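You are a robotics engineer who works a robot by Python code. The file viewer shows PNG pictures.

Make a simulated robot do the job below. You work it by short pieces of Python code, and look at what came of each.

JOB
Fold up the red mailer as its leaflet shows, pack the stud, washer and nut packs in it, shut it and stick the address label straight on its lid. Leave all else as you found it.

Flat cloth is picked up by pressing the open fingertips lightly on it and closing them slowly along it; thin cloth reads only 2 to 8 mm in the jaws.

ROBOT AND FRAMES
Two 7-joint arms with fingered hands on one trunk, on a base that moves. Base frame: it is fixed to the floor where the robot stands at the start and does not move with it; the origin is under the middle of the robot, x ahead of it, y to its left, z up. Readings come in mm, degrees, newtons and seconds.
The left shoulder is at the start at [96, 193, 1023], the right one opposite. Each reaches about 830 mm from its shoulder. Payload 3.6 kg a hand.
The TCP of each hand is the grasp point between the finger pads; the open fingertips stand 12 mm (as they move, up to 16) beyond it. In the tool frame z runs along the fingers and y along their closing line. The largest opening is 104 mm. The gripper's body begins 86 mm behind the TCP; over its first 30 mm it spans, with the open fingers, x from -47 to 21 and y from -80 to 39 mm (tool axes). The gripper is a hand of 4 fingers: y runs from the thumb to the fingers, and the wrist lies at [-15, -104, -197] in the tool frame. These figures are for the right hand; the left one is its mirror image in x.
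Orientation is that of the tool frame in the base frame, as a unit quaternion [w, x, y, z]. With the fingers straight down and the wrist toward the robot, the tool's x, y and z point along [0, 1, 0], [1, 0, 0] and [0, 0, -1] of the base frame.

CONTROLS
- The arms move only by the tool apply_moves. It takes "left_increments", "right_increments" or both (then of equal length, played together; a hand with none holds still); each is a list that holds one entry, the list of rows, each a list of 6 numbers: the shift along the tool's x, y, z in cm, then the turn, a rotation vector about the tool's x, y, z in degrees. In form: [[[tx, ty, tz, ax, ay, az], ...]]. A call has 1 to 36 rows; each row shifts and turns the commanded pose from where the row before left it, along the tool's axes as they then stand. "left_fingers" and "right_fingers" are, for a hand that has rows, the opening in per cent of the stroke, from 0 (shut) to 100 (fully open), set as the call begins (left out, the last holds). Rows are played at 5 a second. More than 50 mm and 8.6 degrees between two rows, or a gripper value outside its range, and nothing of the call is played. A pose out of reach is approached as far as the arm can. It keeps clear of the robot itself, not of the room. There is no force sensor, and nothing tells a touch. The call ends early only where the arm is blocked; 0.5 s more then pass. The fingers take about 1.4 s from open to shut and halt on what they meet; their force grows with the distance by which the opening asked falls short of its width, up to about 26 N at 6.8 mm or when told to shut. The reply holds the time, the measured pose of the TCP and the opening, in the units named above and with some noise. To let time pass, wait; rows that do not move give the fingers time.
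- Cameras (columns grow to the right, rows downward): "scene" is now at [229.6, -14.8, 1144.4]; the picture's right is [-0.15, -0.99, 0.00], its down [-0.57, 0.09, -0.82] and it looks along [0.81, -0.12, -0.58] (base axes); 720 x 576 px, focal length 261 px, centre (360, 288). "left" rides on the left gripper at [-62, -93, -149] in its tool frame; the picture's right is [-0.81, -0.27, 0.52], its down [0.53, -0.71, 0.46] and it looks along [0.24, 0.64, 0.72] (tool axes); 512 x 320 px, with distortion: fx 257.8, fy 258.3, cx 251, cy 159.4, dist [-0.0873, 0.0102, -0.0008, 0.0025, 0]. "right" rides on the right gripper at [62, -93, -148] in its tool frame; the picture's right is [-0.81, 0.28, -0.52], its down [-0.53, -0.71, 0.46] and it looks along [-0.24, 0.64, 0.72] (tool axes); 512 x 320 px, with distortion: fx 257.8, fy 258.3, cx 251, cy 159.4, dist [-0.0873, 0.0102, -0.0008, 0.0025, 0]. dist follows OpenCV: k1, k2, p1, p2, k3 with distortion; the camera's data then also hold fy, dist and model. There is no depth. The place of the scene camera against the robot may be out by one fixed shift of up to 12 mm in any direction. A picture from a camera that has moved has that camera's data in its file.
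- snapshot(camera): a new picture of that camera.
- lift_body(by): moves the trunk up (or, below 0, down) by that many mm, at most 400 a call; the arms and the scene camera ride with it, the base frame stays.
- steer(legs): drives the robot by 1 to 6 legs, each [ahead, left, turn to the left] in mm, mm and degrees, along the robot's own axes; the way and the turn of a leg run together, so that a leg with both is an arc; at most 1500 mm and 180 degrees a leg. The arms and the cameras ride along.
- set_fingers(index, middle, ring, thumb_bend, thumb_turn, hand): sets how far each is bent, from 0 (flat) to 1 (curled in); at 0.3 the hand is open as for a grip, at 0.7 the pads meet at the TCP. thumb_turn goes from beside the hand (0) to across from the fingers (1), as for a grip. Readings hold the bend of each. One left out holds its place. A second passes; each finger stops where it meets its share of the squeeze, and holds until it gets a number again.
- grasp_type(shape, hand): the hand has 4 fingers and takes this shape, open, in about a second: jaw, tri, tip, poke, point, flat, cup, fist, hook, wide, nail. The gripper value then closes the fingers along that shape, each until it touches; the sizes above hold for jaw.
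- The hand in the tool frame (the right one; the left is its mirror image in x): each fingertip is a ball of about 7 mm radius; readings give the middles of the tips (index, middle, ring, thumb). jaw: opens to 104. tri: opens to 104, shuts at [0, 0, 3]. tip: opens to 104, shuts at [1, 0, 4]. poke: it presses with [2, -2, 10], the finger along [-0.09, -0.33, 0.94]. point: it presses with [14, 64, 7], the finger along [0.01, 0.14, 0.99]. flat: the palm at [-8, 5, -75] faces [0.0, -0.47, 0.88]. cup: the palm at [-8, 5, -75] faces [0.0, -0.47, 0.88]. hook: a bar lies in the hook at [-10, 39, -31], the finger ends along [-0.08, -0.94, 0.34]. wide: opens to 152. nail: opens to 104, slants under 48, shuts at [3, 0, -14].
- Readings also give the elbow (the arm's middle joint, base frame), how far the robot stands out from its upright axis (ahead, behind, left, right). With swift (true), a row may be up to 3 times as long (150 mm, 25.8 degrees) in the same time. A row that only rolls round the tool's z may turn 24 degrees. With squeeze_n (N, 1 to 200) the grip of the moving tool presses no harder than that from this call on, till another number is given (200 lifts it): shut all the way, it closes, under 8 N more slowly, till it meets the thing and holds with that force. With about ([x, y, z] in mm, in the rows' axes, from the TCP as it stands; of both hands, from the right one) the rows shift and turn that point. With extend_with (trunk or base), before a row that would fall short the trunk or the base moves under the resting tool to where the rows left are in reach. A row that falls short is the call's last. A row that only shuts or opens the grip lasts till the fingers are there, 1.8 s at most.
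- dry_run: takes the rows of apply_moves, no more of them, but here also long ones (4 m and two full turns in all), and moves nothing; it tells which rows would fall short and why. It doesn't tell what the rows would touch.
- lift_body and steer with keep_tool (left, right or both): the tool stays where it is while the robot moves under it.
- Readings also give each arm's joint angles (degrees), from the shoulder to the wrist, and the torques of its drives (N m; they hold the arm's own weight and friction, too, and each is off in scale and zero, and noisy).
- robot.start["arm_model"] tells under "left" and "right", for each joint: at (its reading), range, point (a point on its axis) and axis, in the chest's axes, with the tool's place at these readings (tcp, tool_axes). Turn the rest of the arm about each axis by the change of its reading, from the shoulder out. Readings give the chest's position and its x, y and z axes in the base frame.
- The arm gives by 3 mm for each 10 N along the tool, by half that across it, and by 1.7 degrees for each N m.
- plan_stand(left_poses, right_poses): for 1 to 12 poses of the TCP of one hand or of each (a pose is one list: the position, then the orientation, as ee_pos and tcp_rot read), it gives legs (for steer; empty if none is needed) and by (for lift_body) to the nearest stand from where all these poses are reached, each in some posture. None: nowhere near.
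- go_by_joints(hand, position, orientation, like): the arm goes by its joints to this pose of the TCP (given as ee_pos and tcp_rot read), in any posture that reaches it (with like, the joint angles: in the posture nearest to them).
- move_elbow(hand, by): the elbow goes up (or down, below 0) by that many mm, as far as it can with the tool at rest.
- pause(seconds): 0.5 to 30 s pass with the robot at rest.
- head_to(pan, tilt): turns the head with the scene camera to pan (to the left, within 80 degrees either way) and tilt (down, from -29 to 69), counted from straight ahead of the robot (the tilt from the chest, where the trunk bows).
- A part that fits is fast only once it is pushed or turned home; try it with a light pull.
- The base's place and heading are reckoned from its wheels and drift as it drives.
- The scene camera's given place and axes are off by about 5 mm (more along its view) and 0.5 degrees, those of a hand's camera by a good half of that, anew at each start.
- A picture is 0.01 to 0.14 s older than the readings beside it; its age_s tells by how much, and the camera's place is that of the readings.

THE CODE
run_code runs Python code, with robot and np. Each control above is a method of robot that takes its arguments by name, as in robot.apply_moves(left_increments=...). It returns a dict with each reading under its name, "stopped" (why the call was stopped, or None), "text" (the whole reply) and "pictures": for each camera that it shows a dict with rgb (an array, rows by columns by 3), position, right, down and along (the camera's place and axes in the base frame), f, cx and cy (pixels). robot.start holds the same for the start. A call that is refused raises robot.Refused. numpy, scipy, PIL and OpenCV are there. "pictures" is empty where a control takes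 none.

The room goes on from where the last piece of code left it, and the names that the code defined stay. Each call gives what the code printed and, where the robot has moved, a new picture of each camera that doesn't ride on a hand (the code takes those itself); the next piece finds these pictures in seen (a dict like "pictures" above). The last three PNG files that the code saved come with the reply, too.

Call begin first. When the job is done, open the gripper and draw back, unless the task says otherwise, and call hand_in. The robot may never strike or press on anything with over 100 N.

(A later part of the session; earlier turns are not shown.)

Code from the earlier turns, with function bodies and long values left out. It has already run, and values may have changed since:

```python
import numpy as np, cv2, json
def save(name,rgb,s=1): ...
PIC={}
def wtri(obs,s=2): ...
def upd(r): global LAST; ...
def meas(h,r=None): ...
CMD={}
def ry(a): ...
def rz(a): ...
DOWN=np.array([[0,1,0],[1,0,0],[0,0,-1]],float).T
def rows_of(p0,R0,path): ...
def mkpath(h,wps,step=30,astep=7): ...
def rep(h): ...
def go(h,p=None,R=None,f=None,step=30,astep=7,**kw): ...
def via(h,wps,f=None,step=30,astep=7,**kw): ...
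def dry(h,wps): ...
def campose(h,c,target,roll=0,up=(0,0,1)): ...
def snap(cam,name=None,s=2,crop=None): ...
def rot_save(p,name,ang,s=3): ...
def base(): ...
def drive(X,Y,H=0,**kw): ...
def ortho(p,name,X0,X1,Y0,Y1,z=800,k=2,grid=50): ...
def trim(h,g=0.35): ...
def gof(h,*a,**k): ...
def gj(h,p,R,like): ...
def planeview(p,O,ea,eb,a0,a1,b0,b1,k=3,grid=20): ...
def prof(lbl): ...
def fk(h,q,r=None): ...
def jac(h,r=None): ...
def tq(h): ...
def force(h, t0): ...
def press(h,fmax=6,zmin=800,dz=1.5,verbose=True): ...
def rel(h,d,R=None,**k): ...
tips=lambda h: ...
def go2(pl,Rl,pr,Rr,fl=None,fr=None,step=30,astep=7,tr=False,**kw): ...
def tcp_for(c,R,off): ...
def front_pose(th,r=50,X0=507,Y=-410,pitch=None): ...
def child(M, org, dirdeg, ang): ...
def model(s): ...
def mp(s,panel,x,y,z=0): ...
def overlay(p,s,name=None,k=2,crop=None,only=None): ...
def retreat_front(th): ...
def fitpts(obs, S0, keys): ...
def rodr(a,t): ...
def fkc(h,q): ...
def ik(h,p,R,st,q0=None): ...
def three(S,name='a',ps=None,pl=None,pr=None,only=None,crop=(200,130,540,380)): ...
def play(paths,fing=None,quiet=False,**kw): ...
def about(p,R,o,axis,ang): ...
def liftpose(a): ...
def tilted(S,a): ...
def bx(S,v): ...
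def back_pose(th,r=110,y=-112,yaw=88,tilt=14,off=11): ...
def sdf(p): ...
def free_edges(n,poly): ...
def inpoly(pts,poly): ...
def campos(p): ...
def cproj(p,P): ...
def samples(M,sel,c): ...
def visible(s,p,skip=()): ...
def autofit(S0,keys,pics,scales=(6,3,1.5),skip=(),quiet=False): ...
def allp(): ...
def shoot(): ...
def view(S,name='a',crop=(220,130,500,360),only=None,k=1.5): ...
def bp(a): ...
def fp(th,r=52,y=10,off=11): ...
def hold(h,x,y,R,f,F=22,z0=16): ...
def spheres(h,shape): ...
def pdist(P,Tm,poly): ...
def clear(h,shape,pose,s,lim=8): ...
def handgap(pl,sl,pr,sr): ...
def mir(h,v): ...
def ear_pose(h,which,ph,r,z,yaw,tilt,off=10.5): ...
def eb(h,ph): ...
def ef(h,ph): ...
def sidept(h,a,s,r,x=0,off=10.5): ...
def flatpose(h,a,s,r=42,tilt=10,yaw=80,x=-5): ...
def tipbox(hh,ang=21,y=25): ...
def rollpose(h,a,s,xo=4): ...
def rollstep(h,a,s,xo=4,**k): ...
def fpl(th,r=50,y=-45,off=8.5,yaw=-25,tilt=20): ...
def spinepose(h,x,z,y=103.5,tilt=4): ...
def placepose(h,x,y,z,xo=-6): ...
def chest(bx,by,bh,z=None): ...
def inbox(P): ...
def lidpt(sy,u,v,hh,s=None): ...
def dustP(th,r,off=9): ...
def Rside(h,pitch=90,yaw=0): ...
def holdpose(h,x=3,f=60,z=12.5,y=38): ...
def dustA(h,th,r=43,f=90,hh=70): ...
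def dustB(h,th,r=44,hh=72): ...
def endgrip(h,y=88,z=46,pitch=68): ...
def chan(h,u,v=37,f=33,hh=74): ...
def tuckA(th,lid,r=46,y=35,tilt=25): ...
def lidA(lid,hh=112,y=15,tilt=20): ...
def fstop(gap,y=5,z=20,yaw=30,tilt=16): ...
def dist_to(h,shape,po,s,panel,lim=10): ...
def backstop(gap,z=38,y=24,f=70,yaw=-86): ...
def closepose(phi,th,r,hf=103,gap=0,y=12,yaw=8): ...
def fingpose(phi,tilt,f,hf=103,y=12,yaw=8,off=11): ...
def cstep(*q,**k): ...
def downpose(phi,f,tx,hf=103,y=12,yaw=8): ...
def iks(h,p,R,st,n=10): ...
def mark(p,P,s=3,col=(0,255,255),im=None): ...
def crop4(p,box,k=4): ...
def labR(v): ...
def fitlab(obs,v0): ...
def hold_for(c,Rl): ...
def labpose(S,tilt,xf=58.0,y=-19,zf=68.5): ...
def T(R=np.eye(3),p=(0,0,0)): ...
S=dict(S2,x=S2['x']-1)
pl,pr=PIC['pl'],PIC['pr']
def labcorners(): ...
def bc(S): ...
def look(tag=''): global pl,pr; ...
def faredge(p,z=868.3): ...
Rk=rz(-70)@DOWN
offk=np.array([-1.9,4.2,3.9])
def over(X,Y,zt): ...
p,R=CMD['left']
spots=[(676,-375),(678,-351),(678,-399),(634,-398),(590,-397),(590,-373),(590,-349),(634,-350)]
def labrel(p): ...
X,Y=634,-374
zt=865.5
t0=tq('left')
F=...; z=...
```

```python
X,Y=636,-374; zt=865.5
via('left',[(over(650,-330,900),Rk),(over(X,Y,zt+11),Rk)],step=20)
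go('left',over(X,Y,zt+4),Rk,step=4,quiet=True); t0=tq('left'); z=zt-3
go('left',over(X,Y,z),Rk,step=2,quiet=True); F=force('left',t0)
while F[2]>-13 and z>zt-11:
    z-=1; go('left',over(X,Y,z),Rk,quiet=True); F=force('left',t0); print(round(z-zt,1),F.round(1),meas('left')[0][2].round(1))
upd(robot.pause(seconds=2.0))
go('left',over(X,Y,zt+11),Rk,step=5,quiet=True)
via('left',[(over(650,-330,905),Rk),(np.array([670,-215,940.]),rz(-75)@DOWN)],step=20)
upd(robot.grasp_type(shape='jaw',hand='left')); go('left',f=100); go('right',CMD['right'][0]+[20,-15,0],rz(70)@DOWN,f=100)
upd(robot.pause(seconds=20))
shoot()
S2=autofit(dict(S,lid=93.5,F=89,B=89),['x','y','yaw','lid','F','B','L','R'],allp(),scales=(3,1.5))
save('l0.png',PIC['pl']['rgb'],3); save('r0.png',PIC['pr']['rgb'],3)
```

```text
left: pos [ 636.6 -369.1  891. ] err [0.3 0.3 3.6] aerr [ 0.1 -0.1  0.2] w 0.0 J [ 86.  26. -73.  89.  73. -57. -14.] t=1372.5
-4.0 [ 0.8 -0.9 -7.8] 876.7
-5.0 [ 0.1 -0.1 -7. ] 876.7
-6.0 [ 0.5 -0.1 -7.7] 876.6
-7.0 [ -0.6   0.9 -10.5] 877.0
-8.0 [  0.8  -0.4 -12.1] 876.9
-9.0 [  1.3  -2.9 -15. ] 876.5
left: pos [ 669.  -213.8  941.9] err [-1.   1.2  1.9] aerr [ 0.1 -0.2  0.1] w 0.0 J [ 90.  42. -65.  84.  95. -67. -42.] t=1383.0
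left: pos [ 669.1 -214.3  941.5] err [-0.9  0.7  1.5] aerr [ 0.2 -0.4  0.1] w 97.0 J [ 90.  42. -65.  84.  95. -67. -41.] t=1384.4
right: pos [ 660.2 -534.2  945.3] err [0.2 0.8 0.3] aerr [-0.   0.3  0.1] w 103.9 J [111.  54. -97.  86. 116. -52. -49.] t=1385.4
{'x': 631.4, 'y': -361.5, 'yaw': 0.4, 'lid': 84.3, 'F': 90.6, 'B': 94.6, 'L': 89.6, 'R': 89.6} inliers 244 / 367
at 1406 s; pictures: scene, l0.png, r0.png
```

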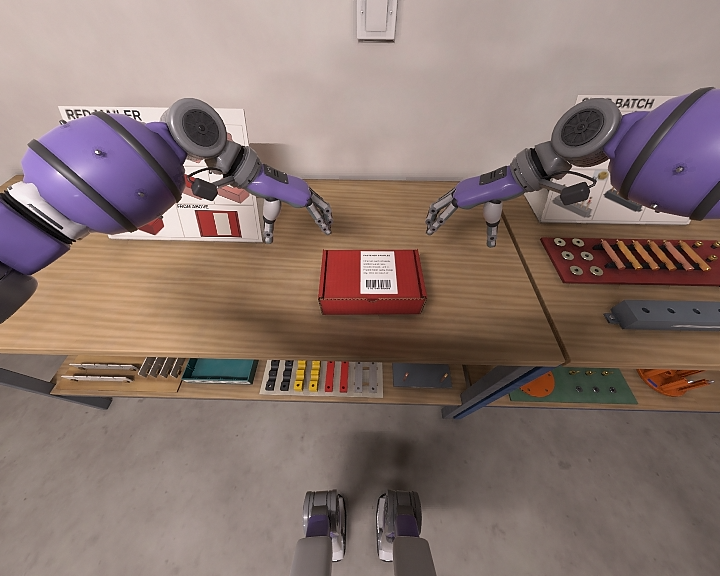

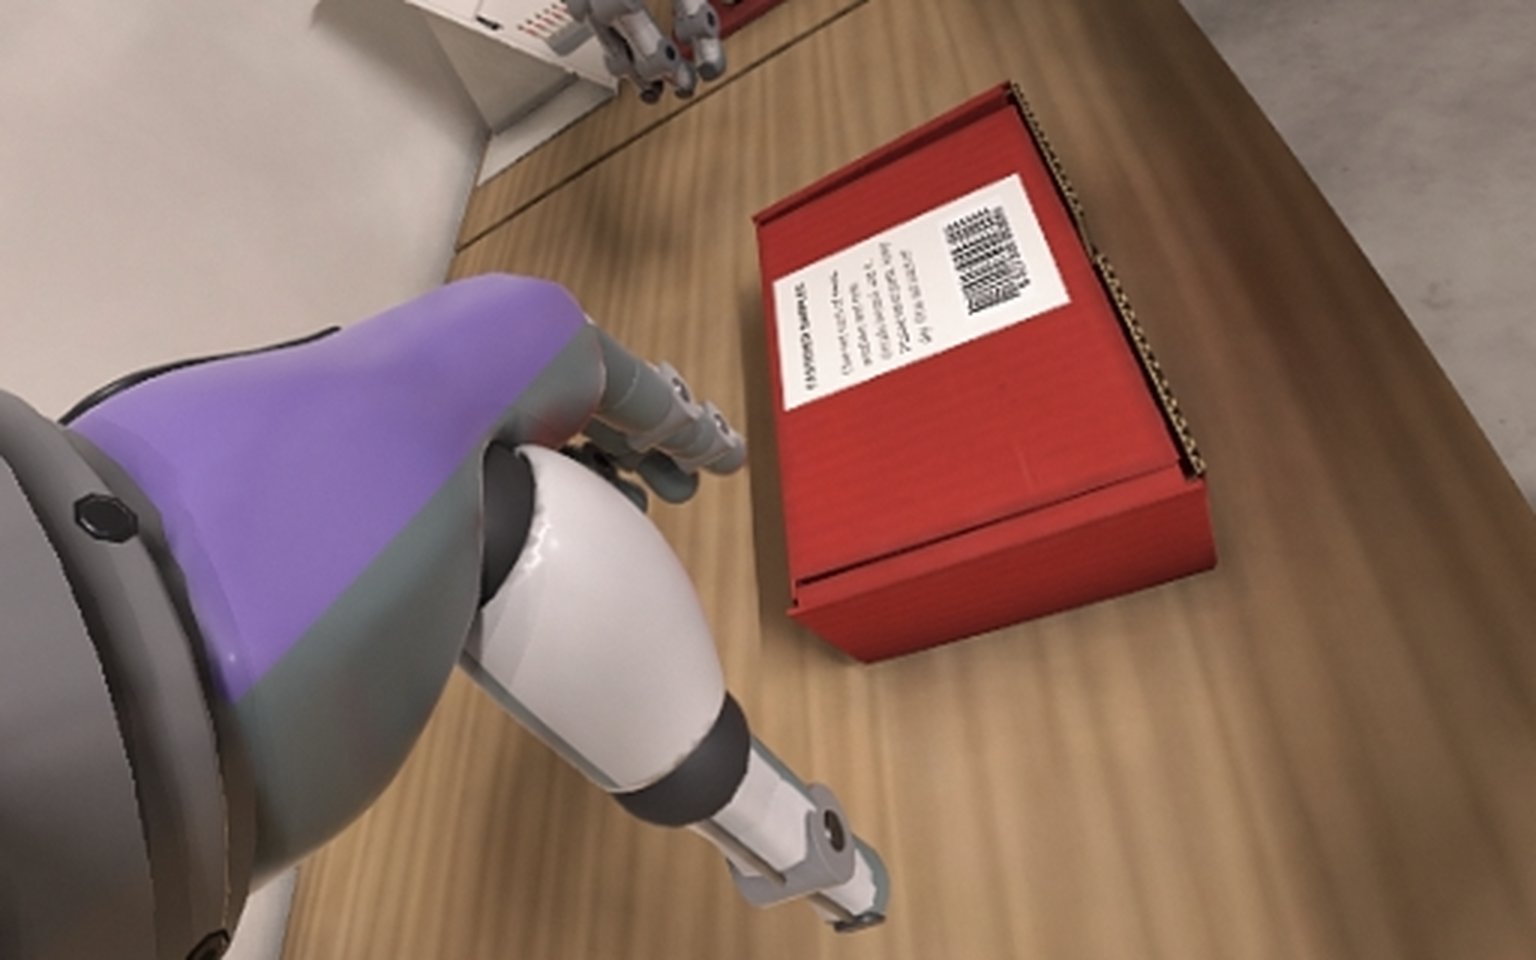

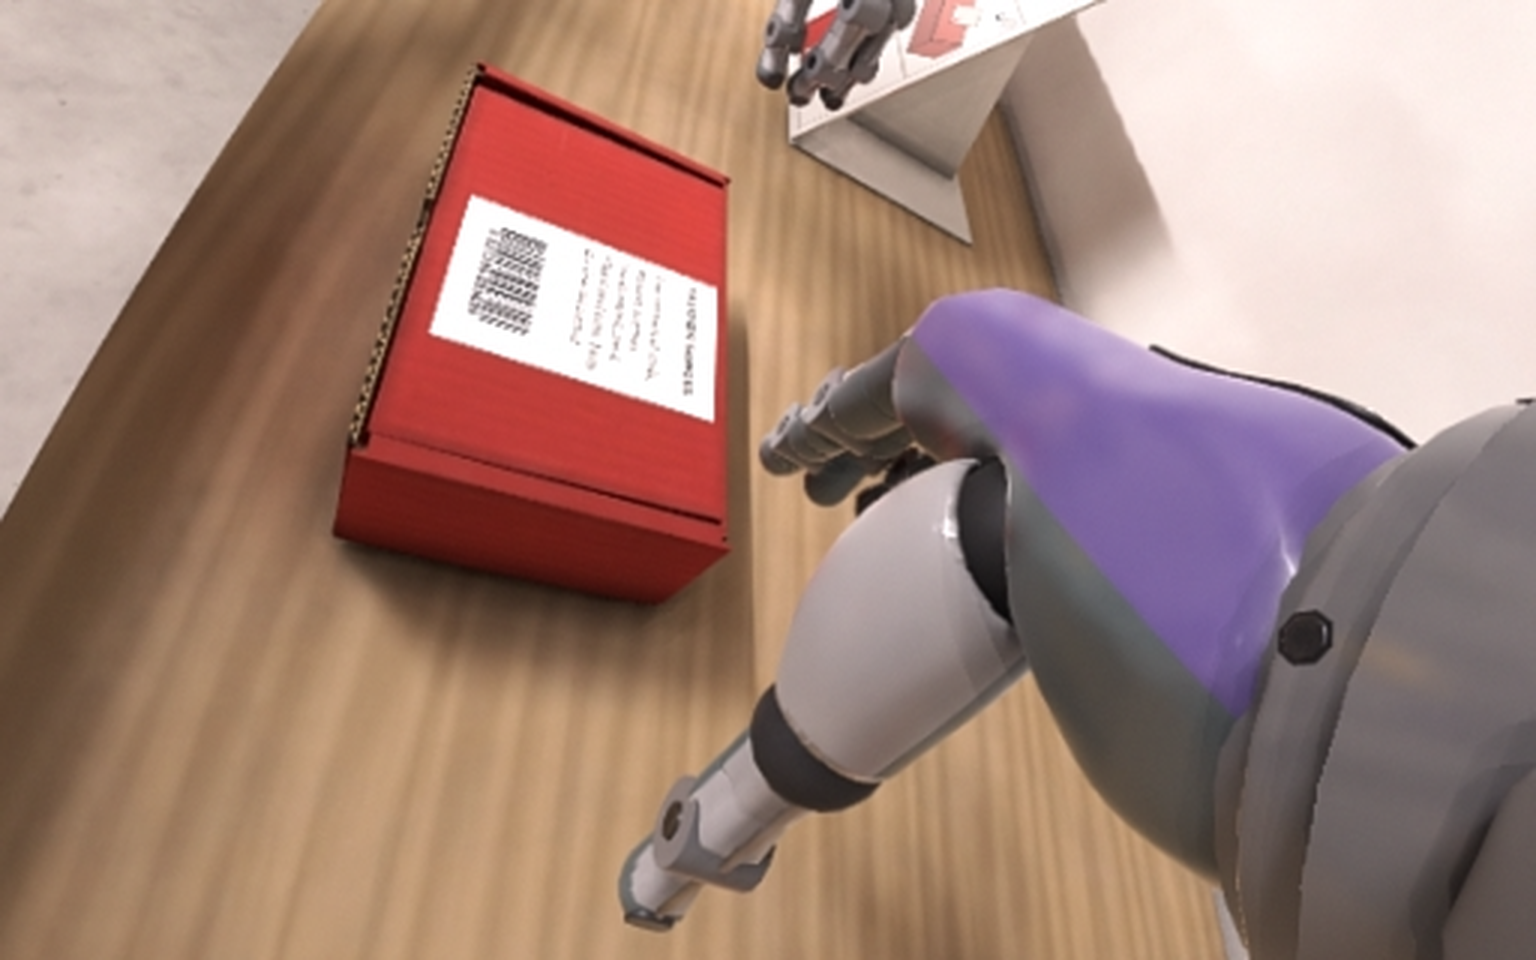

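```python
pl,pr=PIC['pl'],PIC['pr']
Q={}
for n,a,b_ in (('NL',(1071,302),(471,196)),('NR',(1018,173),(429,332)),('FL',(785,411),(717,288)),('FR',(772,282),(713,422)),('wBL',(788,612),(729,179)),('wBR',(752,218),(729,551))):
    X,e=wtri([(pl,*a),(pr,*b_)],3); Q[n]=inbox(X); print(n,Q[n].round(1),e)
d=(Q['FL']+Q['FR']-Q['NL']-Q['NR'])/2; w=Q['wBL']-Q['wBR']
print('label yaw',np.degrees(np.arctan2(d[1],d[0])).round(2),'box yaw',np.degrees(np.arctan2(-w[0],w[1])).round(2),'slope',np.degrees(np.arctan2(d[2],d[0])).round(1))
b=np.array([base()[0],base()[1],0])
go2(b+[430,230,975],rz(-88)@DOWN,b+[430,-230,975],rz(86)@DOWN,100,100)
drive(-120,-150,0)
upd(robot.head_to(pan=0,tilt=35)); upd(robot.pause(seconds=10))
p=snap('scene','fin',2)
```

```text
NL [-52.3  21.9  59. ] [0.9 0.9]
NR [-53.4 -53.7  60. ] [0.7 0.7]
FL [62.  20.9 63.7] [0.4 0.4]
FR [ 61.1 -55.7  64. ] [0.8 0.8]
wBL [ 69.8 107.2  61.8] [0.7 0.7]
wBR [  69.4 -111.3   62.2] [0.7 0.7]
label yaw -0.74 box yaw -0.11 slope 2.2
left: pos [ 544.1 -110.7  976.1] err [-1.   1.   1.1] aerr [-0.1 -0.2  0.2] w 97.0 J [ 81.  68. -57. 107. 110. -73. -56.] t=1409.6
right: pos [ 544.8 -571.1  976.6] err [-0.3  0.7  1.6] aerr [-0.3 -0.  -0. ] w 103.9 J [111.  71. -94. 107. 118. -62. -60.] t=1409.6
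base [-120.  -143.6   -0.2] None [488.0, 260.0, 546.0, 545.0]
at 1424 s; pictures: scene, fin.png
```

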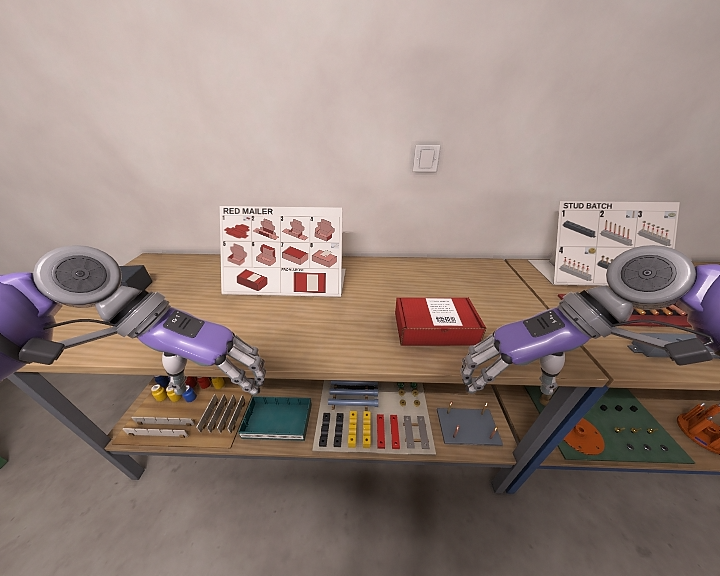

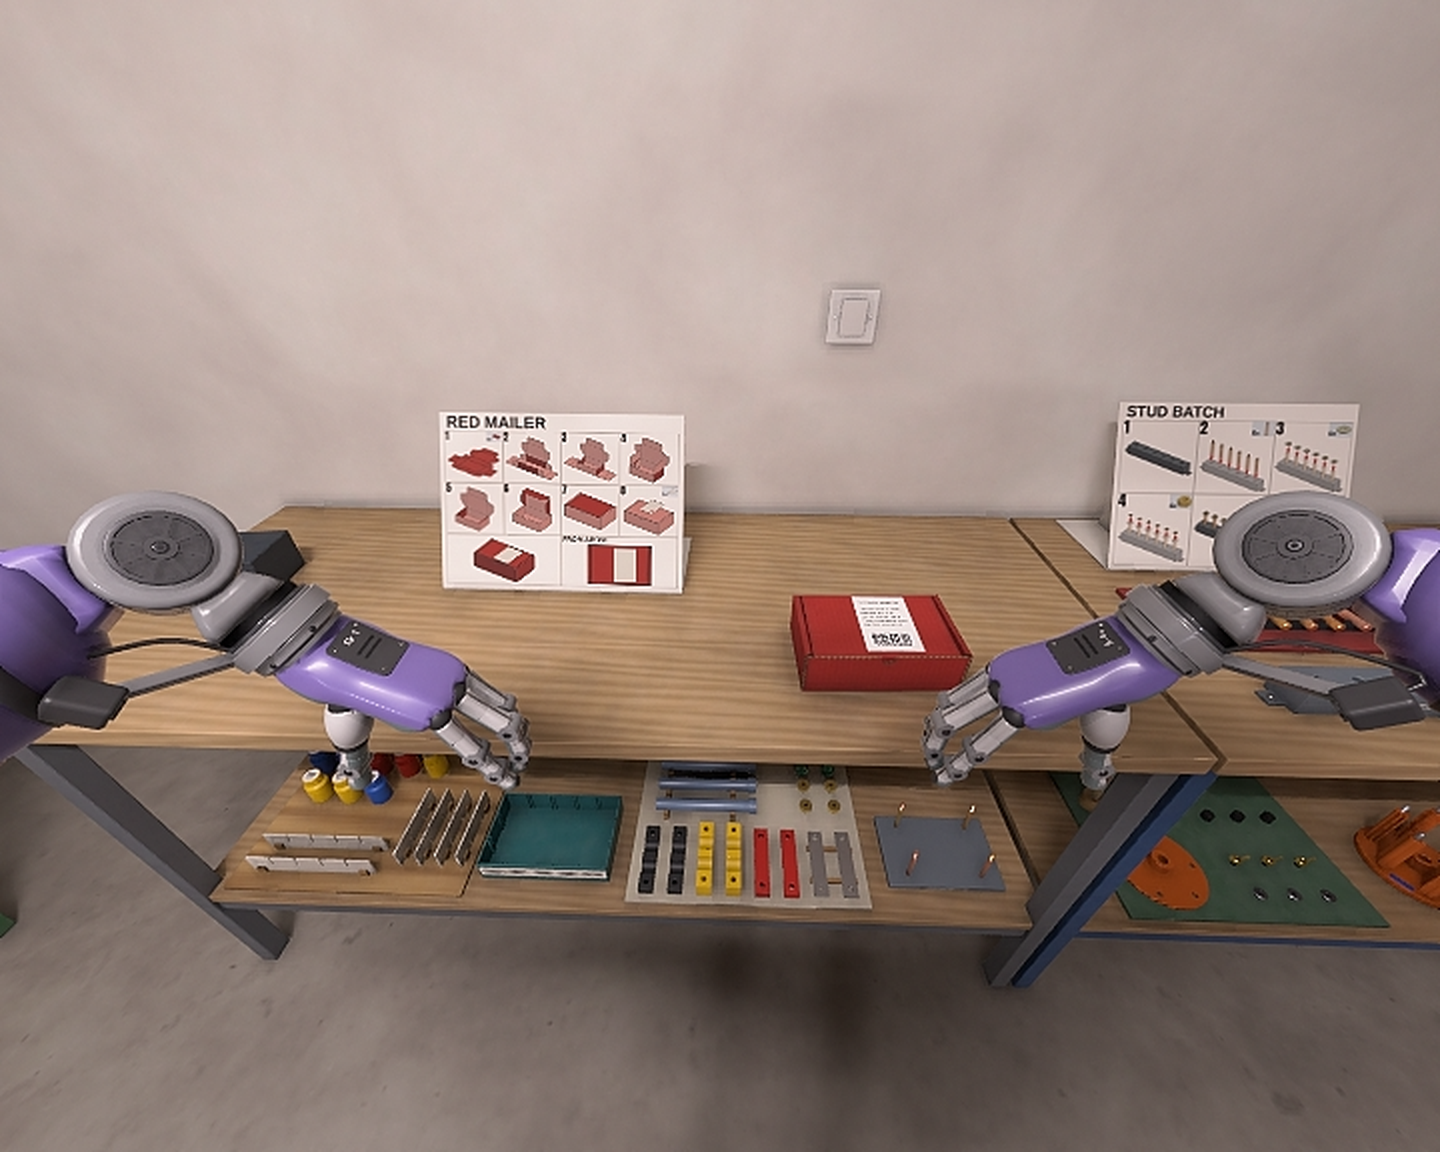

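Request:
hand_in()

```text
Handed in.
```

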